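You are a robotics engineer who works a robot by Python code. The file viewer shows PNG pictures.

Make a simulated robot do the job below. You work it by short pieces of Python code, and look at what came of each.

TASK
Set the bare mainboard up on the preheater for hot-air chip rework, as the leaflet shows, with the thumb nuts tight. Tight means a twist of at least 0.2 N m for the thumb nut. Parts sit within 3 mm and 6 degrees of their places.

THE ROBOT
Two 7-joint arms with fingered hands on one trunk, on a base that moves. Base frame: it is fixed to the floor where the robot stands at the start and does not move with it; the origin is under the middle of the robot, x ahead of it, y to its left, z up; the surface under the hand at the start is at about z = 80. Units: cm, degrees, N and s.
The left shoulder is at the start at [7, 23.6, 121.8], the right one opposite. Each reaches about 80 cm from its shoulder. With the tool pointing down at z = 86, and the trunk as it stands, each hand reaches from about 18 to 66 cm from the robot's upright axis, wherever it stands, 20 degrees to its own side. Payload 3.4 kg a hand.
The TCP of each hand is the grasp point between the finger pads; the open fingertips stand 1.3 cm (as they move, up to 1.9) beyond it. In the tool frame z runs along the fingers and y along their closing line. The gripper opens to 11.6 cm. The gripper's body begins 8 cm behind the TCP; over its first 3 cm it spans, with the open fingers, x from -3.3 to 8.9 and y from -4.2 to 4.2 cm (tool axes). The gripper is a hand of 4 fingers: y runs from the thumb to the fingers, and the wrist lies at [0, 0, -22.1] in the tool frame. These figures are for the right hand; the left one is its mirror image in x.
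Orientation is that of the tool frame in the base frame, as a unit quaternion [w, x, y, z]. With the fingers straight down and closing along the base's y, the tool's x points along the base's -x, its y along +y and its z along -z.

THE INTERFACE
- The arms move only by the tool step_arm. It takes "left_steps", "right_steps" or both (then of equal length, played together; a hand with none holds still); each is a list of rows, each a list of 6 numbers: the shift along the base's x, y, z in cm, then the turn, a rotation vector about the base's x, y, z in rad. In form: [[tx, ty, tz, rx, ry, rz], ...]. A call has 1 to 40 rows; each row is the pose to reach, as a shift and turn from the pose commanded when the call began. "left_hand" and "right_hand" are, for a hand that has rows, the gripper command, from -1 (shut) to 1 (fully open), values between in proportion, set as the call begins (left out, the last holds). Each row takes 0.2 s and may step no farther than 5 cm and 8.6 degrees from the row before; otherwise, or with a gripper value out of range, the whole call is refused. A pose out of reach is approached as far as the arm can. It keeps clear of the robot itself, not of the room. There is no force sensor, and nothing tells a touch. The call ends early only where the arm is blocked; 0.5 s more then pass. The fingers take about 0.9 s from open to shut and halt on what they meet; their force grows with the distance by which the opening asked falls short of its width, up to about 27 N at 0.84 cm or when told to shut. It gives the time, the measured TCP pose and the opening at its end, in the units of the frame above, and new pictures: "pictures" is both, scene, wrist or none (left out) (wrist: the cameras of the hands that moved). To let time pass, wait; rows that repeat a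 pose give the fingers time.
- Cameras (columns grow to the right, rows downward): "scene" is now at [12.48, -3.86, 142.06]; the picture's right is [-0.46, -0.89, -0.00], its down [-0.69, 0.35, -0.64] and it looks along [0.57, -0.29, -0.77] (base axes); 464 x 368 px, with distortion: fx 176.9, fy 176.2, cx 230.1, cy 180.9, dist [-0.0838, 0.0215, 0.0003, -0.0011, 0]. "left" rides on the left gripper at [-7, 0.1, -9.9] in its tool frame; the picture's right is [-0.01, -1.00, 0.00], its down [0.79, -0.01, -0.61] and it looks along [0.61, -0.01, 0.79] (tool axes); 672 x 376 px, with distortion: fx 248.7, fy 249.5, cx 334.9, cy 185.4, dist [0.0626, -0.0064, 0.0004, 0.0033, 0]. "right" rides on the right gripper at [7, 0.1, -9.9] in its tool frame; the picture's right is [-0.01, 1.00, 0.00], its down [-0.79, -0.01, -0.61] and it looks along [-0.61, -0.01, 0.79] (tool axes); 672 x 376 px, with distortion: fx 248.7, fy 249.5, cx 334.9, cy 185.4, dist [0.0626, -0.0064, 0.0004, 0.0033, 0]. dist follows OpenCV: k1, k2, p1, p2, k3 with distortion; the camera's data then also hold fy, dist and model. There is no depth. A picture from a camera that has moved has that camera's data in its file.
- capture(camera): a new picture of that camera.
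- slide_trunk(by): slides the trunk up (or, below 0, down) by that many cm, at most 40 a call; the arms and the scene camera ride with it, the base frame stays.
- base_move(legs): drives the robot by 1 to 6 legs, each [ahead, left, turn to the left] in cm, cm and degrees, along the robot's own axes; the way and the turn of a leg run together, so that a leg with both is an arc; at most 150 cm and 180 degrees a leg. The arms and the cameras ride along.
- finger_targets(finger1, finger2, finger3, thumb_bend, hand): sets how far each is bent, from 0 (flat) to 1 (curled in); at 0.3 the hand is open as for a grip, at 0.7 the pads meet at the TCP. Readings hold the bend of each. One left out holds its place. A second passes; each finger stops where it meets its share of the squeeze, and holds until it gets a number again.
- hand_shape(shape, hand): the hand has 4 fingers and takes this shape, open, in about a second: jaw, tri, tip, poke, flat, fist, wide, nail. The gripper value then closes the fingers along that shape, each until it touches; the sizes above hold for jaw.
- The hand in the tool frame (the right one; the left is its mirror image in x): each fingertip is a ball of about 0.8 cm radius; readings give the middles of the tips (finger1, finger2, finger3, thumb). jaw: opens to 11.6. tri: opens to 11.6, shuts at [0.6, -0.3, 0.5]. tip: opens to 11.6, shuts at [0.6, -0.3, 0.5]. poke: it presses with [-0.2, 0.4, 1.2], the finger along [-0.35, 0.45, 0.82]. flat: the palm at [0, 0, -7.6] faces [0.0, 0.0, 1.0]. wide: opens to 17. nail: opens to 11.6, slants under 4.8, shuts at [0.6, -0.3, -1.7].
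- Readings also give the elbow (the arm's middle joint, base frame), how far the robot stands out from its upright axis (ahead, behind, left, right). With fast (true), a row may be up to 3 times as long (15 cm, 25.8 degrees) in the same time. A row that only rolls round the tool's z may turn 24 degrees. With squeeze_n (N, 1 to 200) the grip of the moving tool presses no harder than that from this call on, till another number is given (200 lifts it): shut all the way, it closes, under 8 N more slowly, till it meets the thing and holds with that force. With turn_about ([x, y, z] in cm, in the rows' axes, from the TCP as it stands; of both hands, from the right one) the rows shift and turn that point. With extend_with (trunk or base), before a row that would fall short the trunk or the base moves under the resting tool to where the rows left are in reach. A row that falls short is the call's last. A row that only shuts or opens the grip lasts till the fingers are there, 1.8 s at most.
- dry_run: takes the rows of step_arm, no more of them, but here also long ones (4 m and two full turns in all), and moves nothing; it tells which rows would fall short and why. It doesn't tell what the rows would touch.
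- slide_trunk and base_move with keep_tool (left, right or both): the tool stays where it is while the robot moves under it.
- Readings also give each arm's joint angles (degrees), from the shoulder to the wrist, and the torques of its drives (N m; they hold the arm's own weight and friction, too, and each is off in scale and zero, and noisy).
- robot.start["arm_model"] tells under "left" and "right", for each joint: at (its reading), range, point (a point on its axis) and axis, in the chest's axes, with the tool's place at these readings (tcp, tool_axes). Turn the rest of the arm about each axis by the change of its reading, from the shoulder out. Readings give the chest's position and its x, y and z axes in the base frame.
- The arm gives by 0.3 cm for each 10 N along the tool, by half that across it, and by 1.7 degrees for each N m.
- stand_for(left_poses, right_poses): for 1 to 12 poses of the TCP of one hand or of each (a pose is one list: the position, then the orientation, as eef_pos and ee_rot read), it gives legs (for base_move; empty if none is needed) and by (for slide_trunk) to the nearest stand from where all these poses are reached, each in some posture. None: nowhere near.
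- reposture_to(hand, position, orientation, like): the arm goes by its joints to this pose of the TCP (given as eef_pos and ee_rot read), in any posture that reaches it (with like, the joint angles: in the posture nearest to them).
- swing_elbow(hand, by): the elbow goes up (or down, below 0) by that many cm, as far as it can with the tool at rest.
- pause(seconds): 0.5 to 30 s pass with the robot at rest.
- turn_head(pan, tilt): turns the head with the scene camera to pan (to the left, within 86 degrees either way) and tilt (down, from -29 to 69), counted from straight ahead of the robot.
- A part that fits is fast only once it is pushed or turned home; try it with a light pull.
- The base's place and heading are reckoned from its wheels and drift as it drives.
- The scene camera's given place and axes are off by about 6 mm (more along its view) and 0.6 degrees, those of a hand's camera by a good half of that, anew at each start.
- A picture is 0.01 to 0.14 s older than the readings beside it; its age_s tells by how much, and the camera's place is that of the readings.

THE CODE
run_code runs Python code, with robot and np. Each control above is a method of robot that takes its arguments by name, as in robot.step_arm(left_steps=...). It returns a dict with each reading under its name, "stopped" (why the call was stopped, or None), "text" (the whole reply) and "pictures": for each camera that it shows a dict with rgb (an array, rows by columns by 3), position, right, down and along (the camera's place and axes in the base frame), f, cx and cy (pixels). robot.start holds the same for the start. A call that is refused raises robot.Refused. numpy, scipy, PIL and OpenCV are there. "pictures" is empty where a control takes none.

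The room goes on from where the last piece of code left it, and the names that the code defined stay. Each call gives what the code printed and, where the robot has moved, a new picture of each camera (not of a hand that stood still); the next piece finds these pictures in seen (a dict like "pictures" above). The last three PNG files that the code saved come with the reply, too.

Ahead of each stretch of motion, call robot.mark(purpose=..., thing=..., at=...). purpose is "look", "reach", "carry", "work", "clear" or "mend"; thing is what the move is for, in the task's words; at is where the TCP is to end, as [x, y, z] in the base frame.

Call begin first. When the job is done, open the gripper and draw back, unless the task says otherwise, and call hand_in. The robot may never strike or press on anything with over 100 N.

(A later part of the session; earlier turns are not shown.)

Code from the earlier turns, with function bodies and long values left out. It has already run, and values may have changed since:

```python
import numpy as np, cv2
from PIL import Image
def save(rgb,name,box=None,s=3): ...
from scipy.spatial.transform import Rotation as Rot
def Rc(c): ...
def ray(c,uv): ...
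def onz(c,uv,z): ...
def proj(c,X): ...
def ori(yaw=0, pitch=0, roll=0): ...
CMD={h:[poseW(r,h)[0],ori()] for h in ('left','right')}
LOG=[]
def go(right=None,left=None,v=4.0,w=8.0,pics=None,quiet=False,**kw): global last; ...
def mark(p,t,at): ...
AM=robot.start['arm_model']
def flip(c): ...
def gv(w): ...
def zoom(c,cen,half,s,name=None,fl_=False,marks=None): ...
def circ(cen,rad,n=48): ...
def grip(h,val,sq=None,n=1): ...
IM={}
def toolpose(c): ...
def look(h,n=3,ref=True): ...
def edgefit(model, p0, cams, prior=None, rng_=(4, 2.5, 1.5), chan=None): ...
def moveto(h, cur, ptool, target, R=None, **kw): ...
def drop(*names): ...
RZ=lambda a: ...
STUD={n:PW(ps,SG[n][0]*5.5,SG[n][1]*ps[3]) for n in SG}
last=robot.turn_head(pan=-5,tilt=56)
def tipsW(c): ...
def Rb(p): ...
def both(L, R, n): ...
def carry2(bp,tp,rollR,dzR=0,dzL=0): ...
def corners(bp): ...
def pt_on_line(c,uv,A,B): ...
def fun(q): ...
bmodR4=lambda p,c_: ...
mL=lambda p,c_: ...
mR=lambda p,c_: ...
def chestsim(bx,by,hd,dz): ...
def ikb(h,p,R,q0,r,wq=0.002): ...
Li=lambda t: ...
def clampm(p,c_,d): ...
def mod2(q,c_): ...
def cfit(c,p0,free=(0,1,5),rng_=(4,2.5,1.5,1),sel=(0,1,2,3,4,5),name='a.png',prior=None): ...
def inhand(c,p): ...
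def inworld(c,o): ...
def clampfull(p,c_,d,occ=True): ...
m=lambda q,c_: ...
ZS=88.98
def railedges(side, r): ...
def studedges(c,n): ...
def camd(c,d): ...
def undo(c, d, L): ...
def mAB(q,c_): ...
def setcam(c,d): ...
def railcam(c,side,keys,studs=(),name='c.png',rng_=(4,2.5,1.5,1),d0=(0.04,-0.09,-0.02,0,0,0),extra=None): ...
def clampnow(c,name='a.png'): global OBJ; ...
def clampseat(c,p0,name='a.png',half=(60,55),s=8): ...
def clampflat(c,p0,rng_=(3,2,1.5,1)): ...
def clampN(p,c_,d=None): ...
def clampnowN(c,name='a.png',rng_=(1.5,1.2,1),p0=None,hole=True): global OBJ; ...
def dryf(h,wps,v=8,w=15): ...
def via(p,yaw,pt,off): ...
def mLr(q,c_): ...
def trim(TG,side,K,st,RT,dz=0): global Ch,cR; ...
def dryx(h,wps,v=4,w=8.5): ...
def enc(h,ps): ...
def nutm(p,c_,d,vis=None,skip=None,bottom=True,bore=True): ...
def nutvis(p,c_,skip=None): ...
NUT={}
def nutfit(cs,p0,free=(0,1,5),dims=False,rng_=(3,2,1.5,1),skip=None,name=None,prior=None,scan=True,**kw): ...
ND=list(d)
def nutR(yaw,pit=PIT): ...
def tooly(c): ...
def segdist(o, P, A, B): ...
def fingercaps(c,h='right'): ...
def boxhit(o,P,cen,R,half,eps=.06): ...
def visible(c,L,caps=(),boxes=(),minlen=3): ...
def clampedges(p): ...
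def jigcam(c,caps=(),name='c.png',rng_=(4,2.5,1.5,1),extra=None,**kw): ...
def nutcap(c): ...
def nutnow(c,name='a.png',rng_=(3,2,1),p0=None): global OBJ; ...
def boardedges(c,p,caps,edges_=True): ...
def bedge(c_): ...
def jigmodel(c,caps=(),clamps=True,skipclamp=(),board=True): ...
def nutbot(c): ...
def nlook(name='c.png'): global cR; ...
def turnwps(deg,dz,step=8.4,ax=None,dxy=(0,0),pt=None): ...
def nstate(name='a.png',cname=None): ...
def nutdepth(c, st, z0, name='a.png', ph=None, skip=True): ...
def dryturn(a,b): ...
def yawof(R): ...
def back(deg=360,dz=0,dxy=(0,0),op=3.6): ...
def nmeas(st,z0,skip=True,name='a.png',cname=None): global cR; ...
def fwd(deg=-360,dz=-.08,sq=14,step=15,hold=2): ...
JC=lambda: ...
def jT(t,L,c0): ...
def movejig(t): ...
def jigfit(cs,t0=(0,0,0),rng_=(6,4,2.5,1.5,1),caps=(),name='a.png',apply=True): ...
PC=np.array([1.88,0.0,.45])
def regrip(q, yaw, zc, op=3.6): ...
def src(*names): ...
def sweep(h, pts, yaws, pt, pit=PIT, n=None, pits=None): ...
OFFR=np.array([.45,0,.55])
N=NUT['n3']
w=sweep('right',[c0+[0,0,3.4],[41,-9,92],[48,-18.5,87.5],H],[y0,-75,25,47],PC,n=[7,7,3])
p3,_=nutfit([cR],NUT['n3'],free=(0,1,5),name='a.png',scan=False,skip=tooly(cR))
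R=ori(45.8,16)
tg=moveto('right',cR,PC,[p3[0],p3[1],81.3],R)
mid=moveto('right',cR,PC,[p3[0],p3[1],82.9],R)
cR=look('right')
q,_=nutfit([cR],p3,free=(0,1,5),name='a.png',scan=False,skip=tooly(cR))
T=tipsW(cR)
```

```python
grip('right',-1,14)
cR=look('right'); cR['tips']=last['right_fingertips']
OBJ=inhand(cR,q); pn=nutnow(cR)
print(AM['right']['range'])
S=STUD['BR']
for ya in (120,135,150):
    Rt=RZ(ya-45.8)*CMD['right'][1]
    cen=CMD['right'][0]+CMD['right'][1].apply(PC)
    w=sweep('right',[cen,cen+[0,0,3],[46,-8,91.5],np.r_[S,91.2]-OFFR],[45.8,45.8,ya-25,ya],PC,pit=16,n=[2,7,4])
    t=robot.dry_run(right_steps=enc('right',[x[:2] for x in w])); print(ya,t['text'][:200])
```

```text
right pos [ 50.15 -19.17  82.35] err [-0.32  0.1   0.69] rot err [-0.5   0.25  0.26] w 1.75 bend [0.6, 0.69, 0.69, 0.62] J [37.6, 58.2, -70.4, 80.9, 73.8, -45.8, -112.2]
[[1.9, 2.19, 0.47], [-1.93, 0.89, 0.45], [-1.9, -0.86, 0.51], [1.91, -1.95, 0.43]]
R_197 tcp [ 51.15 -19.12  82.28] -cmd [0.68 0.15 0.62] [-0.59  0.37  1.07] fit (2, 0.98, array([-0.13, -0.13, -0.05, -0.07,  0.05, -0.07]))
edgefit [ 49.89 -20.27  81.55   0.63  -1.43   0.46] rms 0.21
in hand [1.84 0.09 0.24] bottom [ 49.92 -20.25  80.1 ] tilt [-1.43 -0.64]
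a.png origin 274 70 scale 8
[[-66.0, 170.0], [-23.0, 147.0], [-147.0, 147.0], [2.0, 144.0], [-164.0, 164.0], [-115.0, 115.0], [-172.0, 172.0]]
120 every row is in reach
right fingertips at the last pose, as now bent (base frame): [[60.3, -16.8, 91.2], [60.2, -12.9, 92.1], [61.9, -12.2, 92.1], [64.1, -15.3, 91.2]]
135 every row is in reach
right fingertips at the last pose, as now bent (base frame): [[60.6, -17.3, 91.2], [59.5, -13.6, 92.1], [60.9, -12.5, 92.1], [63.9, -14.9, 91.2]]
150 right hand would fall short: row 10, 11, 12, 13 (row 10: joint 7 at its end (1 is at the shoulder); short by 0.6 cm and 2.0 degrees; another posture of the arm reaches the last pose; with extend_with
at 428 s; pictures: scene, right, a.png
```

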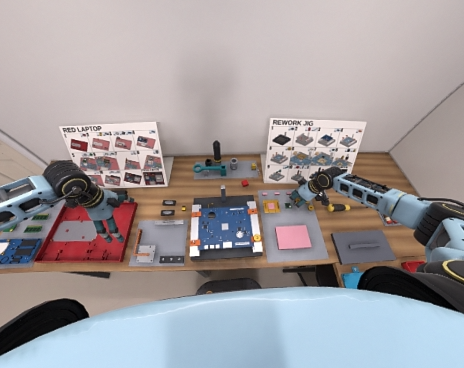

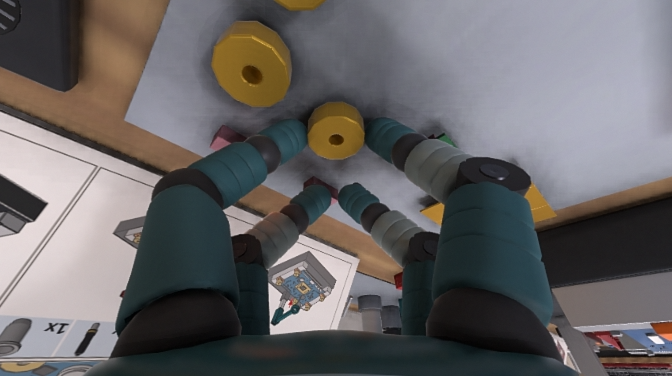

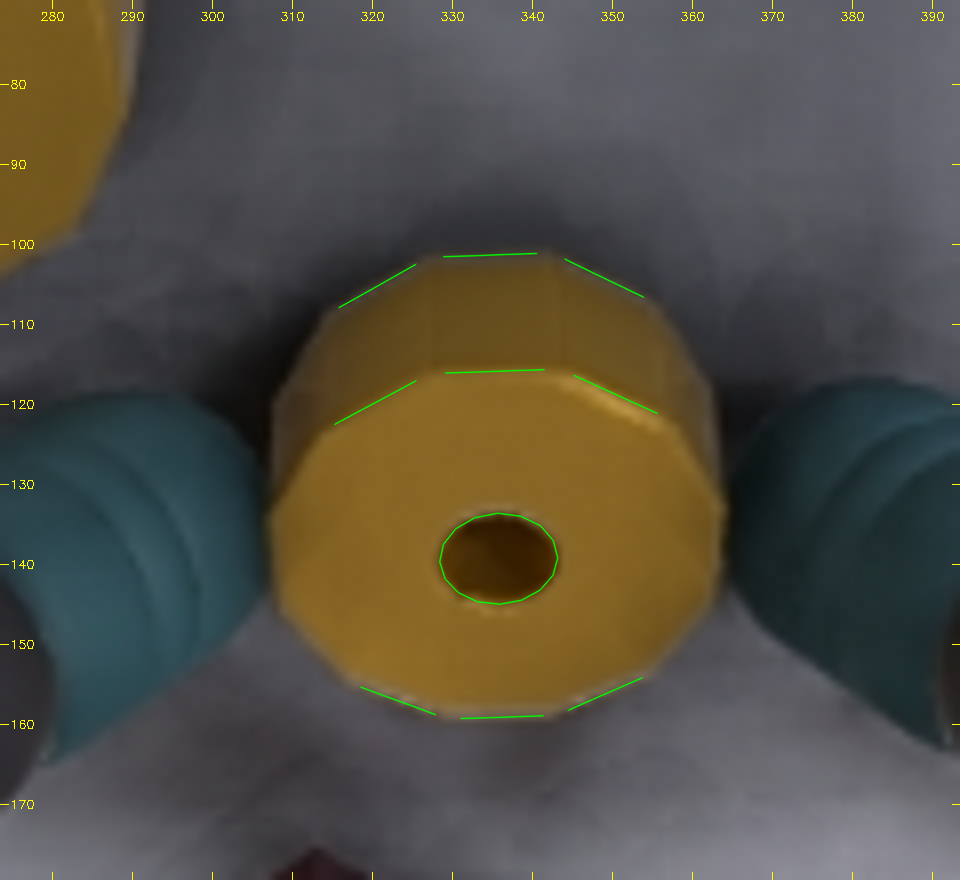

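```python
r=robot.capture(camera='right'); print(r.keys() if isinstance(r,dict) else r)
print({k:r[k] for k in r if 'right_' in k and ('tips' in k or 'bend' in k or 'width' in k)})
for r_,c_ in LOG[-60:]:
    if r_['right_gripper_width']<2.2: print(round(r_['clock'],1),r_['right_fingertips'],r_['right_bend'])
```

```text
dict_keys(['stopped', 'text', 'taken', 'pictures'])
{}
290.7 [[1.86, 1.37, -1.76], [-1.93, 0.6, -1.78], [-1.9, -0.66, -1.83], [1.9, -1.23, -1.82]] [0.72, 0.76, 0.76, 0.48]
293.0 [[1.89, 1.35, -1.96], [-1.93, 0.6, -1.78], [-1.9, -0.66, -1.83], [1.9, -1.23, -1.82]] [0.72, 0.76, 0.76, 0.48]
293.8 [[1.89, 1.32, -1.85], [-1.93, 0.6, -1.78], [-1.9, -0.66, -1.83], [1.9, -1.14, -1.91]] [0.72, 0.76, 0.77, 0.48]
295.2 [[1.89, 1.32, -1.85], [-1.93, 0.6, -1.78], [-1.9, -0.66, -1.83], [1.9, -1.14, -1.91]] [0.72, 0.76, 0.77, 0.48]
296.4 [[1.89, 1.32, -1.83], [-1.93, 0.6, -1.78], [-1.9, -0.66, -1.83], [1.89, -1.25, -1.76]] [0.72, 0.76, 0.76, 0.48]
303.2 [[1.83, 1.54, -1.8], [-1.88, 0.66, -1.71], [-1.92, -0.71, -1.71], [1.9, -1.53, -1.82]] [0.7, 0.75, 0.75, 0.48]
304.4 [[1.85, 1.37, -1.85], [-1.85, 0.62, -1.78], [-1.94, -0.63, -1.94], [1.94, -1.24, -1.73]] [0.72, 0.76, 0.76, 0.48]
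309.6 [[1.88, 1.19, -1.78], [-1.85, 0.62, -1.78], [-1.94, -0.63, -1.94], [1.95, -1.3, -1.76]] [0.73, 0.76, 0.76, 0.48]
311.4 [[1.85, 1.25, -1.87], [-1.92, 0.58, -1.71], [-1.92, -0.57, -1.68], [1.95, -1.3, -1.76]] [0.73, 0.76, 0.76, 0.48]
311.9 [[1.97, 1.27, -1.78], [-1.92, 0.58, -1.71], [-1.92, -0.57, -1.68], [1.86, -1.29, -1.8]] [0.72, 0.76, 0.76, 0.48]
313.1 [[1.97, 1.27, -1.78], [-1.92, 0.58, -1.71], [-1.92, -0.57, -1.68], [1.91, -1.21, -1.8]] [0.72, 0.76, 0.76, 0.48]
314.2 [[1.97, 1.27, -1.78], [-1.92, 0.58, -1.71], [-1.92, -0.57, -1.68], [1.91, -1.21, -1.8]] [0.72, 0.76, 0.76, 0.48]
326.3 [[1.88, 1.69, 0.58], [-1.89, 0.8, 0.54], [-1.92, -0.75, 0.56], [1.92, -1.84, 0.52]] [0.64, 0.7, 0.7, 0.64]
327.6 [[1.89, 1.65, 0.37], [-1.88, 0.59, 0.26], [-1.95, -0.58, 0.27], [1.85, -1.66, 0.45]] [0.65, 0.71, 0.71, 0.64]
332.9 [[1.89, 1.65, 0.37], [-1.88, 0.59, 0.26], [-1.95, -0.58, 0.27], [1.85, -1.66, 0.45]] [0.65, 0.71, 0.71, 0.64]
334.6 [[1.9, 1.52, 0.37], [-1.88, 0.59, 0.26], [-1.95, -0.58, 0.27], [1.85, -1.66, 0.45]] [0.66, 0.71, 0.71, 0.64]
335.9 [[1.9, 1.52, 0.37], [-1.88, 0.59, 0.26], [-1.95, -0.58, 0.27], [1.85, -1.66, 0.45]] [0.66, 0.71, 0.71, 0.64]
336.8 [[1.9, 1.52, 0.37], [-1.88, 0.59, 0.26], [-1.95, -0.58, 0.27], [1.85, -1.66, 0.45]] [0.66, 0.71, 0.71, 0.63]
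345.9 [[1.95, 1.63, 0.38], [-1.88, 1.4, 0.08], [-1.85, 0.34, -0.07], [1.9, -1.76, 0.41]] [0.65, 0.67, 0.76, 0.62]
350.0 [[1.95, 1.63, 0.38], [-1.88, 1.4, 0.08], [-1.85, 0.34, -0.07], [1.9, -1.76, 0.41]] [0.65, 0.67, 0.76, 0.62]
350.8 [[1.95, 1.63, 0.38], [-1.88, 1.4, 0.08], [-1.85, 0.34, -0.07], [1.9, -1.76, 0.41]] [0.65, 0.67, 0.76, 0.62]
351.7 [[1.95, 1.63, 0.38], [-1.88, 1.4, 0.08], [-1.85, 0.34, -0.07], [1.9, -1.76, 0.41]] [0.64, 0.67, 0.76, 0.62]
352.7 [[1.95, 1.63, 0.38], [-1.88, 1.4, 0.08], [-1.85, 0.34, -0.07], [1.9, -1.76, 0.41]] [0.65, 0.67, 0.76, 0.62]
355.6 [[1.95, 1.63, 0.38], [-1.88, 1.4, 0.08], [-1.85, 0.34, -0.07], [1.77, -1.82, 0.35]] [0.65, 0.67, 0.76, 0.62]
360.9 [[1.95, 1.63, 0.38], [-1.88, 1.4, 0.08], [-1.85, 0.34, -0.07], [1.77, -1.82, 0.35]] [0.65, 0.67, 0.76, 0.62]
362.1 [[1.95, 1.63, 0.38], [-1.92, 1.53, 0.1], [-1.85, 0.34, -0.07], [1.77, -1.82, 0.35]] [0.64, 0.67, 0.76, 0.62]
372.9 [[1.9, 1.81, 0.42], [-1.91, 0.45, 0.29], [-1.9, -0.46, 0.29], [1.91, -1.7, 0.45]] [0.64, 0.71, 0.72, 0.63]
384.0 [[1.81, 1.8, 0.47], [-1.87, 0.44, 0.25], [-1.81, -0.66, 0.39], [1.73, -1.75, 0.44]] [0.63, 0.71, 0.71, 0.62]
394.9 [[1.93, 1.72, 0.41], [-1.89, 0.37, 0.44], [-1.82, -0.68, 0.43], [1.87, -1.69, 0.4]] [0.64, 0.72, 0.7, 0.63]
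406.1 [[1.89, 0.75, 0.08], [-1.86, 0.43, 0.42], [-1.89, -0.54, 0.37], [1.65, -0.54, -0.03]] [0.71, 0.72, 0.71, 0.68]
411.4 [[1.89, 2.0, 0.49], [-1.94, 0.78, 0.55], [-1.91, -0.83, 0.55], [1.96, -1.99, 0.42]] [0.62, 0.7, 0.7, 0.62]
412.3 [[1.92, 1.74, 0.47], [-1.89, 0.46, 0.28], [-1.87, -0.52, 0.29], [1.8, -1.58, 0.35]] [0.64, 0.72, 0.72, 0.63]
413.0 [[1.92, 1.74, 0.47], [-1.89, 0.46, 0.28], [-1.87, -0.52, 0.29], [1.8, -1.58, 0.35]] [0.64, 0.72, 0.72, 0.63]
414.5 [[1.92, 1.74, 0.47], [-1.89, 0.46, 0.28], [-1.87, -0.52, 0.29], [1.8, -1.58, 0.35]] [0.64, 0.72, 0.72, 0.63]
415.4 [[1.92, 1.74, 0.47], [-1.89, 0.46, 0.28], [-1.87, -0.52, 0.29], [1.8, -1.58, 0.35]] [0.64, 0.72, 0.72, 0.63]
416.5 [[1.92, 1.74, 0.47], [-1.89, 0.46, 0.28], [-1.87, -0.52, 0.29], [1.71, -1.55, 0.25]] [0.64, 0.72, 0.72, 0.63]
417.5 [[1.92, 1.74, 0.47], [-1.89, 0.46, 0.28], [-1.87, -0.52, 0.29], [1.78, -1.68, 0.39]] [0.64, 0.72, 0.72, 0.63]
419.5 [[1.92, 1.74, 0.47], [-1.89, 0.46, 0.28], [-1.87, -0.52, 0.29], [1.78, -1.68, 0.39]] [0.64, 0.72, 0.72, 0.63]
428.0 [[1.9, 2.19, 0.47], [-1.93, 0.89, 0.45], [-1.9, -0.86, 0.51], [1.91, -1.95, 0.43]] [0.6, 0.69, 0.69, 0.62]
at 428 s; pictures: none, as the robot has not moved
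```

```python
ya=125
mark('carry','thumb nut',np.r_[S,89.2])
w=[(*CMD['right'],99)]*2+sweep('right',[cen,cen+[0,0,1],cen+[0,0,3.5],[46,-8,92],np.r_[S+[.3,-1],92]-OFFR,np.r_[S,91.0]-OFFR],[45.8,45.8,45.8,ya-26,ya-2,ya],PC,pit=16,n=[1,1,7,3,1])
go(right=w,w=99)
print(last['right_fingertips'])
cR=look('right',ref=False); cR['tips']=last['right_fingertips']; nutnow(cR); b=nlook(); print(b[:2]-S)
```

```text
right pos [41.28  3.   91.88] err [-0.27 -0.14  0.48] rot err [-0.44 -0.35  0.5 ] w 1.32 bend [0.62, 0.71, 0.71, 0.62] J [52.0, 41.9, -77.7, 101.8, 74.2, -75.7, -156.8]
[[1.87, 1.88, 0.34], [-1.88, 0.66, 0.56], [-1.94, -0.63, 0.52], [1.9, -1.74, 0.39]]
R_198 tcp [41.84  3.15 91.92] -cmd [0.3  0.02 0.52] [-0.38 -0.28  1.56] fit None
edgefit [42.84  1.73 91.02 -1.11  0.2   3.77] rms 0.3
in hand [1.92 0.05 0.4 ] bottom [42.83  1.74 89.57] tilt [ 0.25 -0.41]
a.png origin 274 70 scale 8
R_199 tcp [41.84  3.15 91.92] -cmd [0.3  0.02 0.52] [-0.38 -0.28  1.56] fit None
edgefit [ 0.04 -0.09  0.05 -0.02  0.02 -0.03] rms 0.3
c.png origin 0 0 scale 2
nut bottom [42.87  1.65 89.63] tilt [ 0.26 -0.39]
[-0.09 -0.1 ]
at 432 s; pictures: scene, right, a.png, c.png
```

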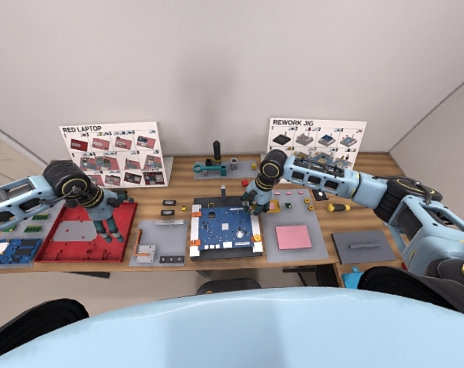

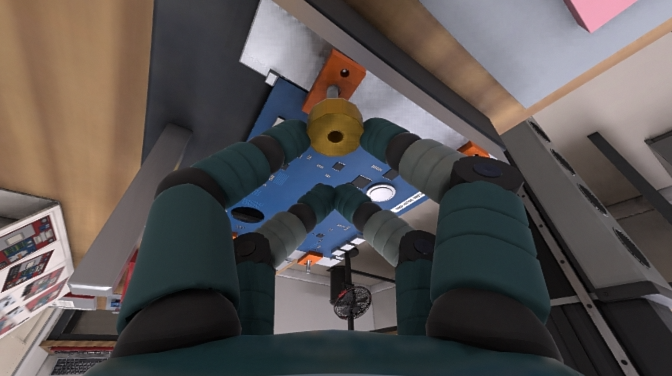

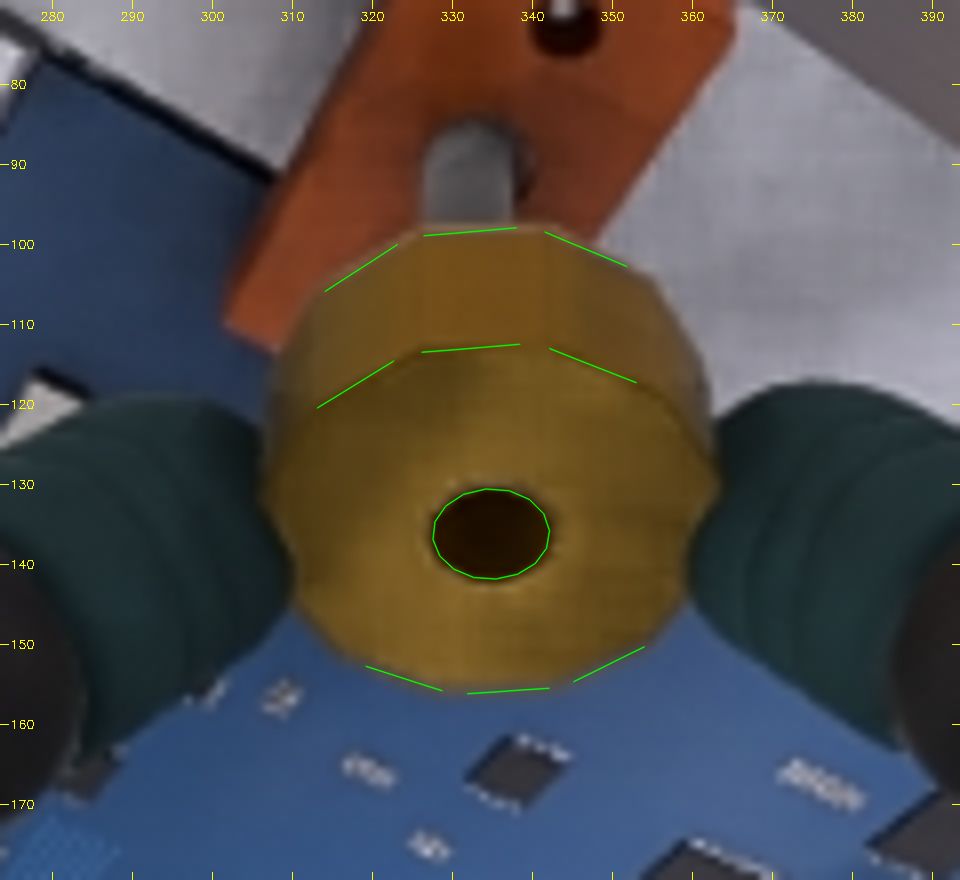

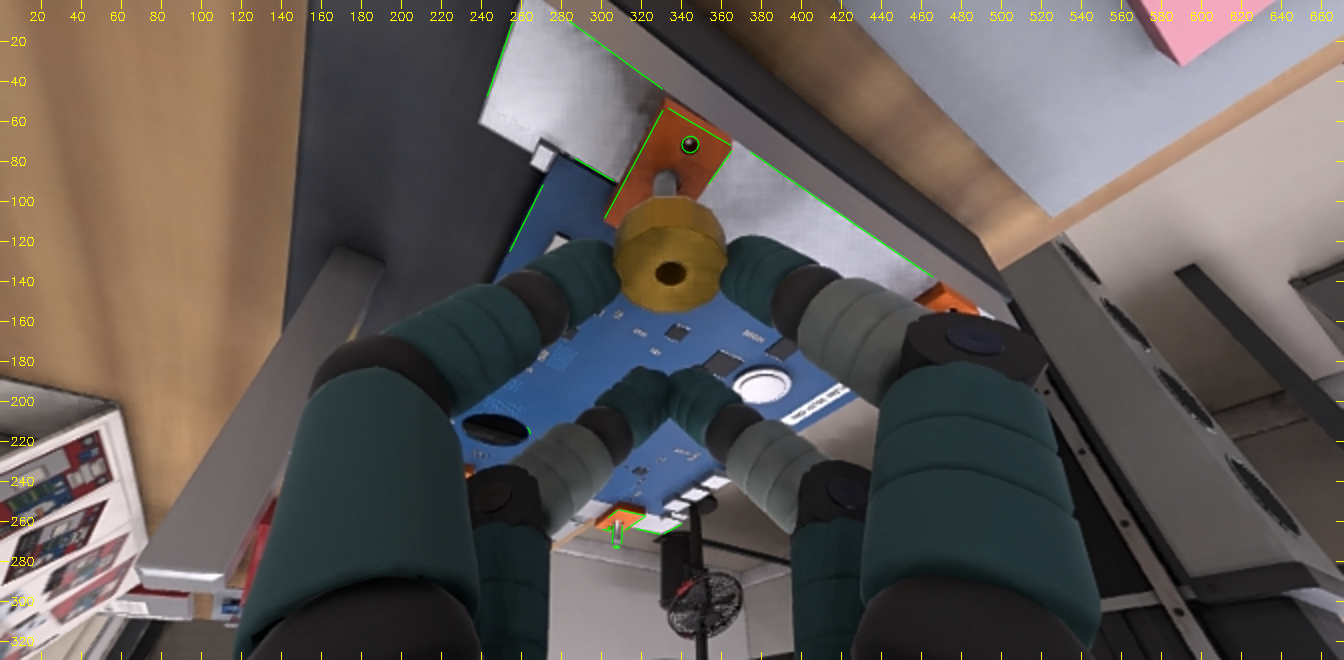

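```python
def nudge(d,v=.5,**kw):
    return go(right=[(CMD['right'][0]+np.array(d,float),CMD['right'][1],v)],**kw)
nudge([.09,.10,-.6])
b=nlook(); print(b[:2]-S)
```

```text
right pos [41.49  3.43 91.32] err [-0.15  0.19  0.52] rot err [-0.35 -0.39  0.39] w 1.32 bend [0.62, 0.71, 0.71, 0.62] J [51.6, 41.1, -78.0, 100.5, 73.8, -75.0, -157.2]
R_200 tcp [42.05  3.28 91.36] -cmd [0.41 0.05 0.55] [-0.41 -0.17  1.45] fit None
edgefit [-0.01 -0.07 -0.03  0.02 -0.04  0.  ] rms 0.32
c.png origin 0 0 scale 2
nut bottom [43.03  1.79 88.98] tilt [ 0.31 -0.4 ]
[0.07 0.04]
at 433 s; pictures: scene, right, c.png
```

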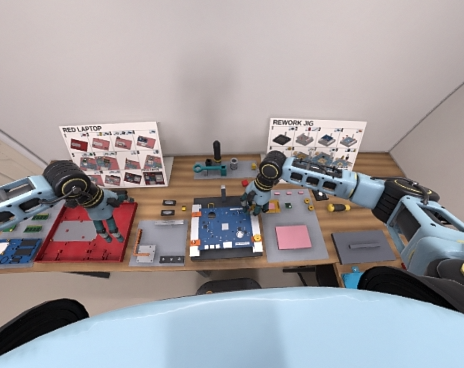

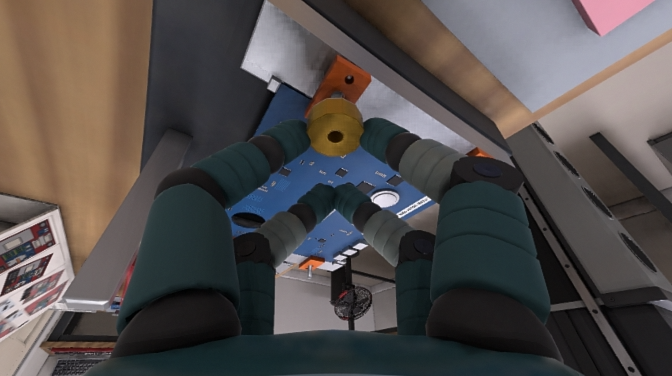

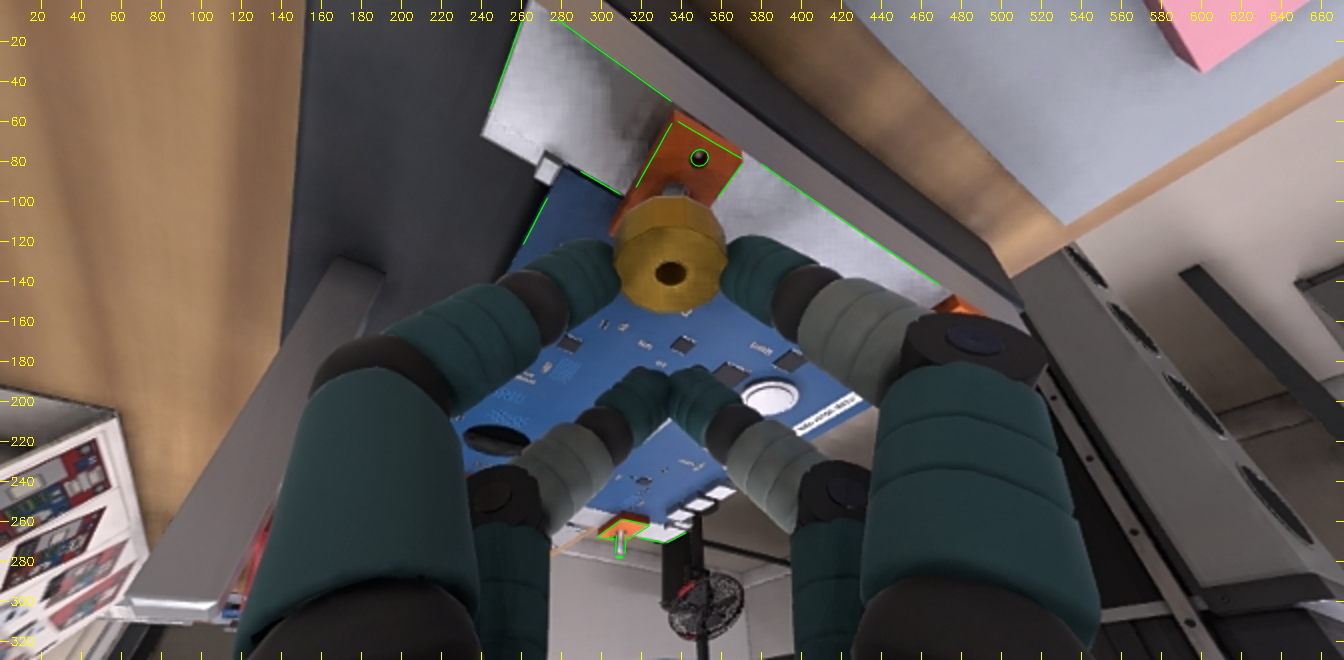

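```python
nudge([-.05,-.03,-.6],.3)
cR=look('right',ref=False); cR['tips']=last['right_fingertips']; nutnow(cR); b=nlook(None); print(b[:2]-S, last['right_joint torques'])
```

```text
right pos [41.37  3.23 90.76] err [-0.22  0.03  0.56] rot err [-0.45 -0.34  0.41] w 1.22 bend [0.65, 0.71, 0.71, 0.63] J [51.1, 40.9, -78.3, 99.9, 73.3, -74.4, -157.5]
R_201 tcp [41.97  3.22 90.74] -cmd [0.38 0.02 0.54] [-0.47 -0.22  1.48] fit None
edgefit [42.76  1.88 89.46 -4.22 -3.77 -8.01] rms 0.2
in hand [1.84 0.16 0.82] bottom [42.84  1.78 88.02] tilt [-3.2  4.1]
a.png origin 274 70 scale 8
R_202 tcp [41.97  3.22 90.74] -cmd [0.38 0.02 0.54] [-0.47 -0.22  1.48] fit None
edgefit [-0.02 -0.02 -0.    0.02 -0.   -0.04] rms 0.35
nut bottom [42.83  1.76 88.02] tilt [-3.2   4.08]
[-0.13  0.  ] [10.43, 0.82, 4.5, 2.27, -0.11, 0.11, 0.04]
at 434 s; pictures: scene, right, a.png
```

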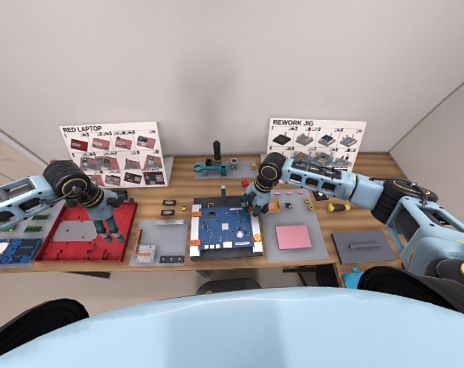

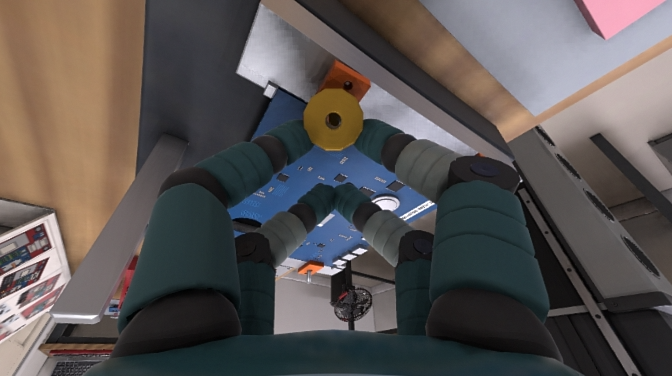

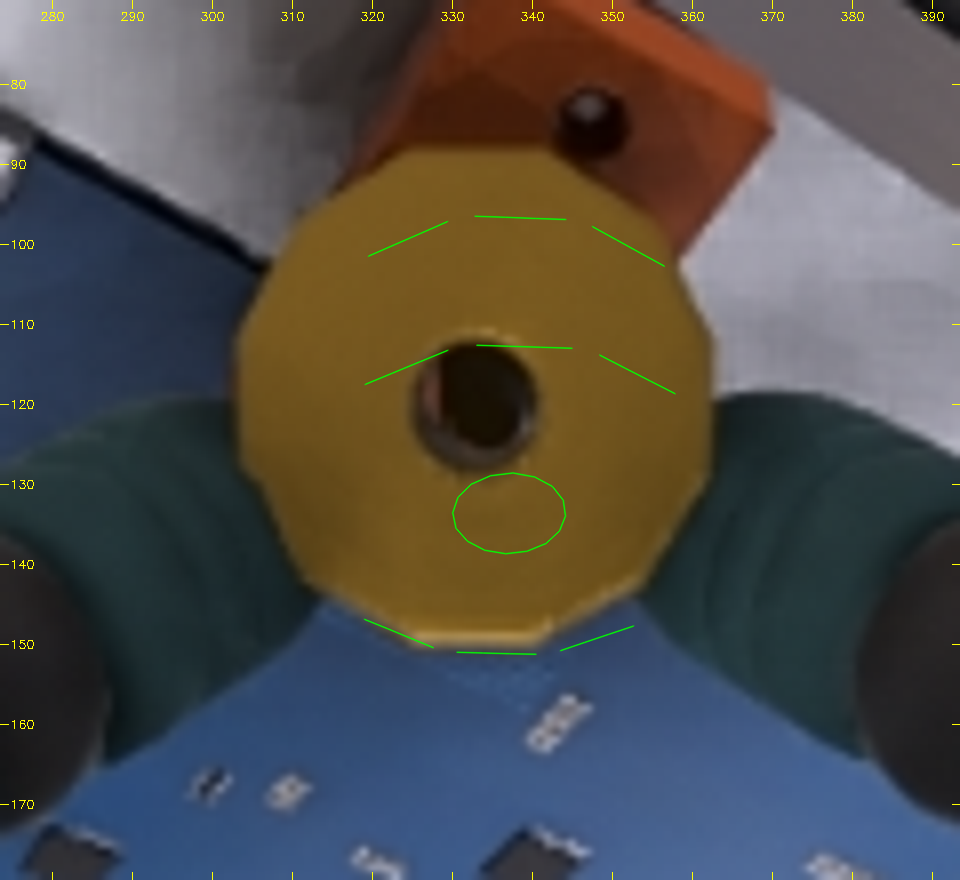

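```python
pt,Rt=toolpose(cR); ty=Rt.apply([0,1,0]); pin=(tipsW(cR)[0]+tipsW(cR)[3])/2
best=[]
for a in (25,35,45):
    for sg in (1,-1):
        Rn=Rot.from_rotvec(np.radians(a*sg)*ty)*RZ(yawof(Rt)+15); ax=Rn.apply([0,0,1])
        if ax@(cR['position']-pin)/np.linalg.norm(cR['position']-pin)<.85: continue
        p0=np.r_[pin+.5*ax,np.degrees(Rn.as_rotvec())]
        # centre on the bore's pixel
        d=ray(cR,np.array([[333.,119.5]]))[0]; o=np.array(cR['position']); p0[:3]=o+d*((p0[:3]-o)@d)
        R0=Rb(p0); full=lambda q: np.r_[q[:3],np.degrees((Rot.from_rotvec(np.radians(q[3:]))*R0).as_rotvec())]
        vis=[(True,False)]*12
        m=lambda q,c_: nutm(full(q),c_,ND,vis)
        q=edgefit(m,np.r_[p0[:3],0,0,0],[cR],prior=[1,1,1,20,20,30],rng_=(4,3,2,1)); p=full(q); ax=Rb(p).apply([0,0,1])
        print(a,p[:3],ax,np.degrees(np.arccos(ax[2])),'bottom',p[:3]-1.45*ax,'pin',pin); best.append((p,m(q,cR)))
p,L=best[1]
zoom(cR,(334,125),(60,55),8,'a.png',marks=[(proj(cR,l),(0,255,0),'l') for l in L]+[(proj(cR,circ([S[0],S[1],ZS],.28,16)),(255,0,0),'l')])
cL=look('left',ref=False,n=8); zoom(cL,proj(cL,np.r_[S,89])[0],(30,30),12,'b.png')
im=Image.open('b.png').rotate(180); im.save('b.png')
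```

```text
edgefit [43.56  1.08 89.93  4.41  7.99  0.26] rms 0.19
25 [43.56  1.08 89.93] [ 0.37 -0.41  0.83] 33.50795115335004 bottom [43.01  1.66 88.72] pin [42.99  1.81 89.86]
edgefit [43.56  1.08 89.92 -3.16  2.46  0.67] rms 0.19
35 [43.56  1.08 89.92] [ 0.38 -0.41  0.83] 34.13109165588619 bottom [43.    1.67 88.72] pin [42.99  1.81 89.86]
edgefit [ 43.55   1.08  89.92 -10.69  -3.08   1.11] rms 0.2
45 [43.55  1.08 89.92] [ 0.39 -0.42  0.82] 34.788866299506616 bottom [42.99  1.69 88.73] pin [42.99  1.81 89.86]
a.png origin 274 70 scale 8
L_203 tcp [35.78 45.87 99.61] -cmd [-0.62  0.06 -0.39] [-0.28 -0.15  1.41] fit None
b.png origin 336 309 scale 12
at 434 s; pictures: a.png, b.png
```

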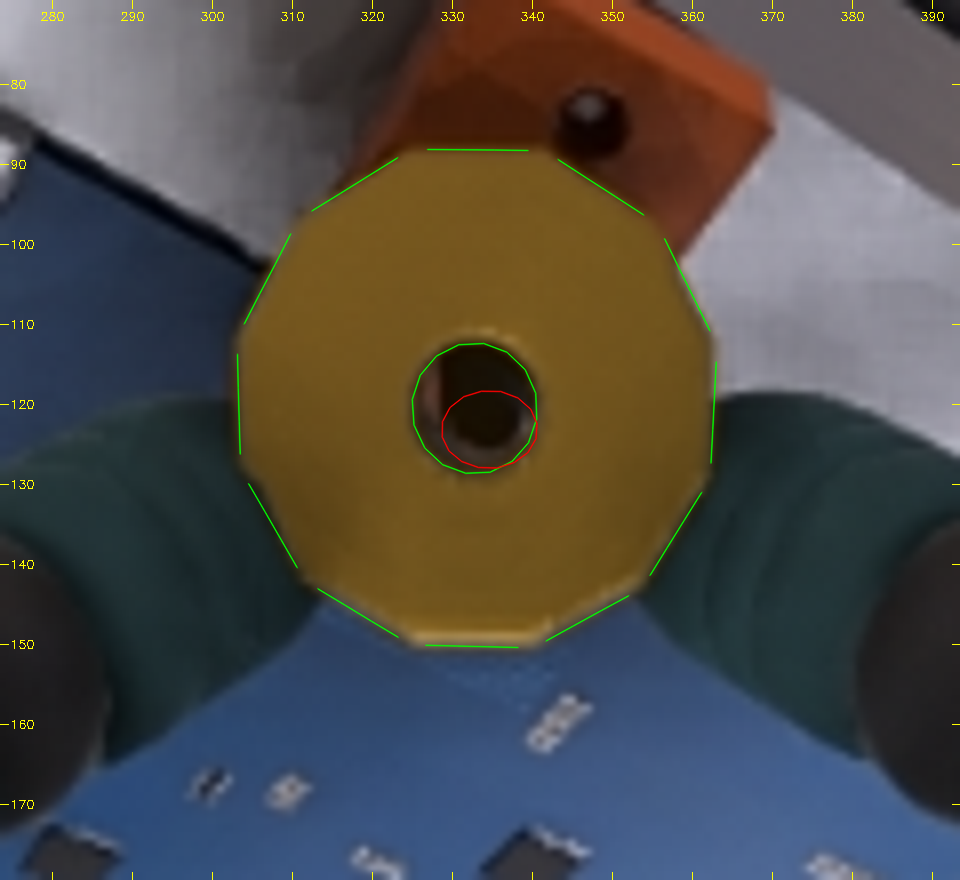

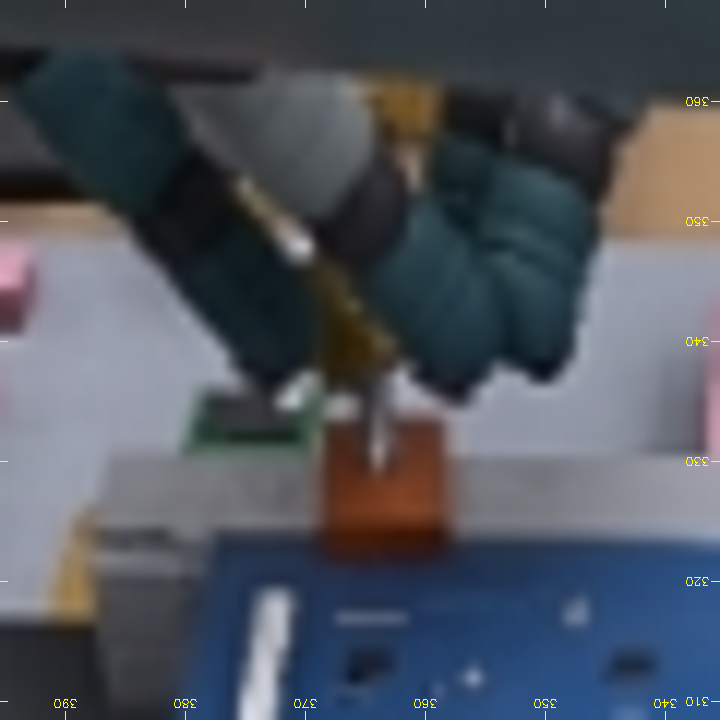

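```python
mark('mend','thumb nut',np.r_[S,89.3])
def tiltfit(c,p0,name='a.png',rng_=(5,3,2,1),allv=False):
    R0=Rb(p0); full=lambda q: np.r_[q[:3],np.degrees((Rot.from_rotvec(np.radians(q[3:]))*R0).as_rotvec())]
    vis=nutvis(p0,c,None if allv else tooly(c))
    m=lambda q,c_: nutm(full(q),c_,ND,vis)
    q=edgefit(m,np.r_[p0[:3],0,0,0],[c],prior=[1,1,1,20,20,30],rng_=rng_); p=full(q); ax=Rb(p).apply([0,0,1]); T=tipsW(c)
    print('top',p[:3],'tilt',np.degrees(np.arcsin(ax[:2])),'bottom',p[:3]-1.45*ax,'pin',(T[0]+T[3])/2)
    if name: zoom(c,(334,125),(60,55),8,name,marks=[(proj(c,l),(0,255,0),'l') for l in m(q,c)]+[(proj(c,circ([S[0],S[1],ZS],.28,16)),(255,0,0),'l')])
    return p
pT=p.copy()
e=np.array([.67,-.73,0]); yw=yawof(CMD['right'][1]); cen=CMD['right'][0]+CMD['right'][1].apply(PC); print(yw,cen)
w=sweep('right',[cen,cen-.33*e+[0,0,-.12]],[yw,yw],PC,pits=[16,5],n=[5])
go(right=w,w=99)
cR=look('right',ref=False); cR['tips']=last['right_fingertips']; print(last['right_fingertips'])
zoom(cR,(334,125),(60,55),8,'a.png');
```

```text
125.00000000000001 [42.55  1.82 89.25]
right pos [41.05  3.79 90.2 ] err [-0.23  0.22  0.46] rot err [-0.19 -0.42  0.27] w 1.1 bend [0.64, 0.71, 0.71, 0.64] J [54.1, 37.5, -84.2, 104.0, 62.1, -78.4, -145.9]
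R_204 tcp [41.57  3.68 90.3 ] -cmd [0.29 0.12 0.55] [-0.19 -0.36  1.36] fit None
[[1.94, 1.66, 0.41], [-1.88, 0.66, 0.56], [-1.92, -0.57, 0.55], [1.92, -1.63, 0.42]]
a.png origin 274 70 scale 8
at 435 s; pictures: scene, right, a.png
```

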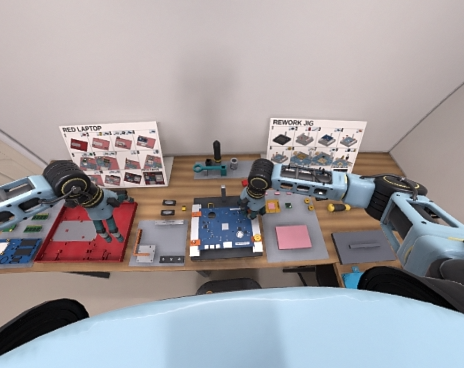

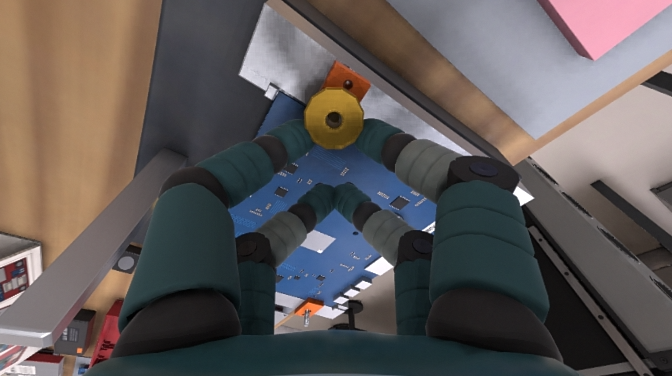

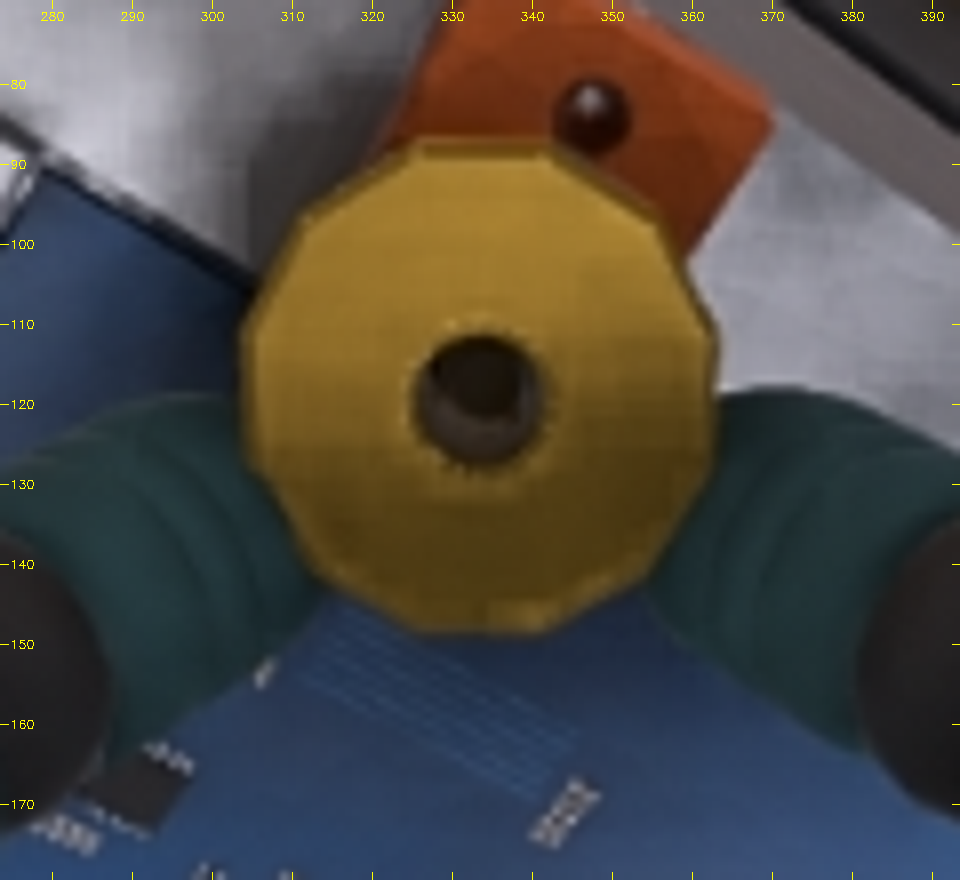

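```python
cprev=IM['R_202']; OBJ=inhand(cprev,pT)
jigcam(cR,nutcap(cR),name='c.png')
p0=inworld(cR,OBJ); ty=tooly(cR); ax0=Rb(p0).apply([0,0,1])
for a in (0,6):
    sg=np.sign(np.cross(ax0,[0,0,1])@ty); pp=p0.copy(); pp[3:]=np.degrees((Rot.from_rotvec(np.radians(a*sg)*ty)*Rb(p0)).as_rotvec())
    pU=tiltfit(cR,pp,allv=True,rng_=(3,2,1))
print(S)
```

```text
edgefit [ 0.05 -0.01  0.02 -0.01 -0.04  0.03] rms 0.21
c.png origin 0 0 scale 2
edgefit [43.23  1.49 89.9  -8.22 -7.36  0.04] rms 0.32
top [43.23  1.49 89.9 ] tilt [ 8.98 -8.3 ] bottom [43.    1.7  88.49] pin [42.74  2.14 89.74]
a.png origin 274 70 scale 8
edgefit [43.21  1.52 89.82 -1.42 -1.79  0.08] rms 0.32
top [43.21  1.52 89.82] tilt [ 10.96 -10.24] bottom [42.93  1.77 88.42] pin [42.74  2.14 89.74]
a.png origin 274 70 scale 8
[42.96  1.75]
at 435 s; pictures: c.png, a.png
```

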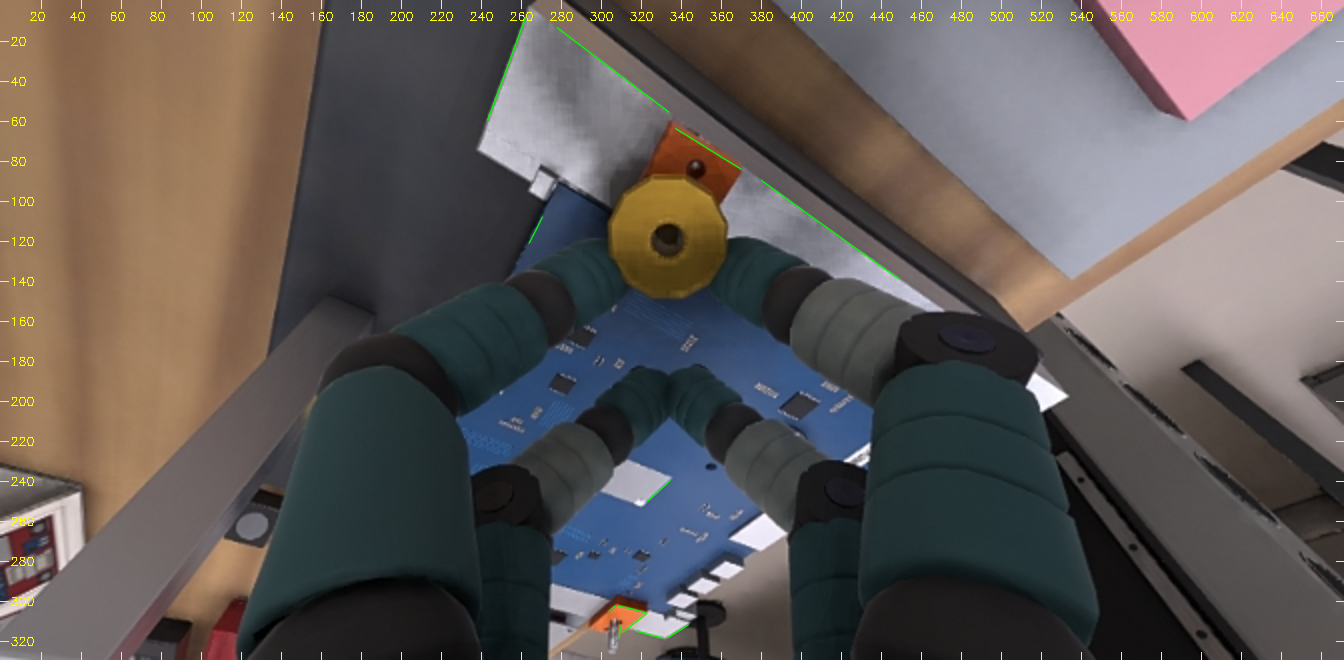

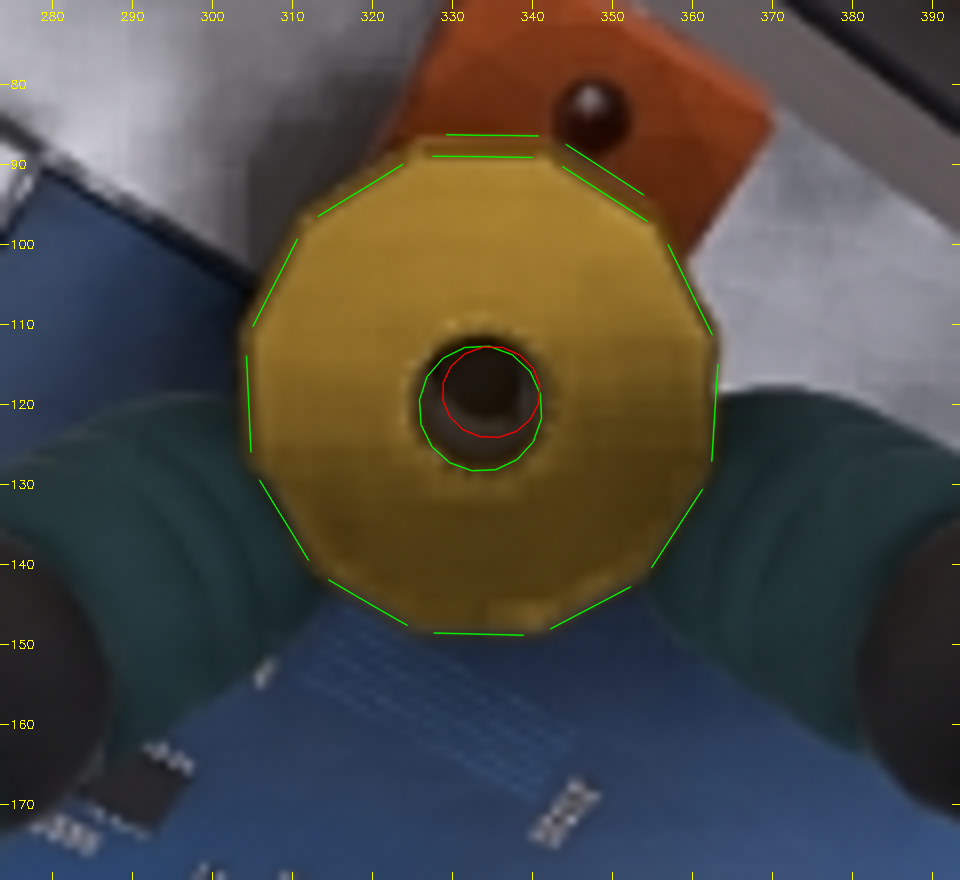

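```python
cen=CMD['right'][0]+CMD['right'][1].apply(PC)
w=sweep('right',[cen,cen+[-.2,.19,-.2],cen+[-.25,.24,-.5]],[yw,yw,yw],PC,pits=[5,1,0],n=[3,2])
go(right=w,w=99)
OBJ=inhand(cR,pU)
cR=look('right',ref=False); cR['tips']=last['right_fingertips']; print(last['right_fingertips'])
jigcam(cR,nutcap(cR),name=None)
p0=inworld(cR,OBJ); p0[3:]=[0,0,yawof(toolpose(cR)[1])+15]
pU=tiltfit(cR,p0,allv=True,rng_=(4,3,2,1))
```

```text
right pos [40.6   3.99 89.53] err [-0.4   0.15  0.45] rot err [-0.39 -0.33  0.34] w 0.96 bend [0.65, 0.71, 0.71, 0.64] J [54.4, 34.7, -86.7, 104.0, 57.0, -81.1, -141.6]
R_205 tcp [41.31  3.93 89.62] -cmd [0.31 0.09 0.54] [-0.36 -0.08  1.27] fit None
[[1.85, 1.53, 0.37], [-1.88, 0.66, 0.56], [-1.92, -0.57, 0.55], [1.9, -1.51, 0.37]]
edgefit [-0.04  0.06  0.04 -0.04 -0.08  0.07] rms 0.28
edgefit [42.94  1.75 89.16 11.74  8.7  -0.86] rms 0.36
top [42.94  1.75 89.16] tilt [  8.55 -11.76] bottom [42.72  2.04 87.75] pin [42.38  2.46 89.29]
a.png origin 274 70 scale 8
at 437 s; pictures: scene, right, a.png
```

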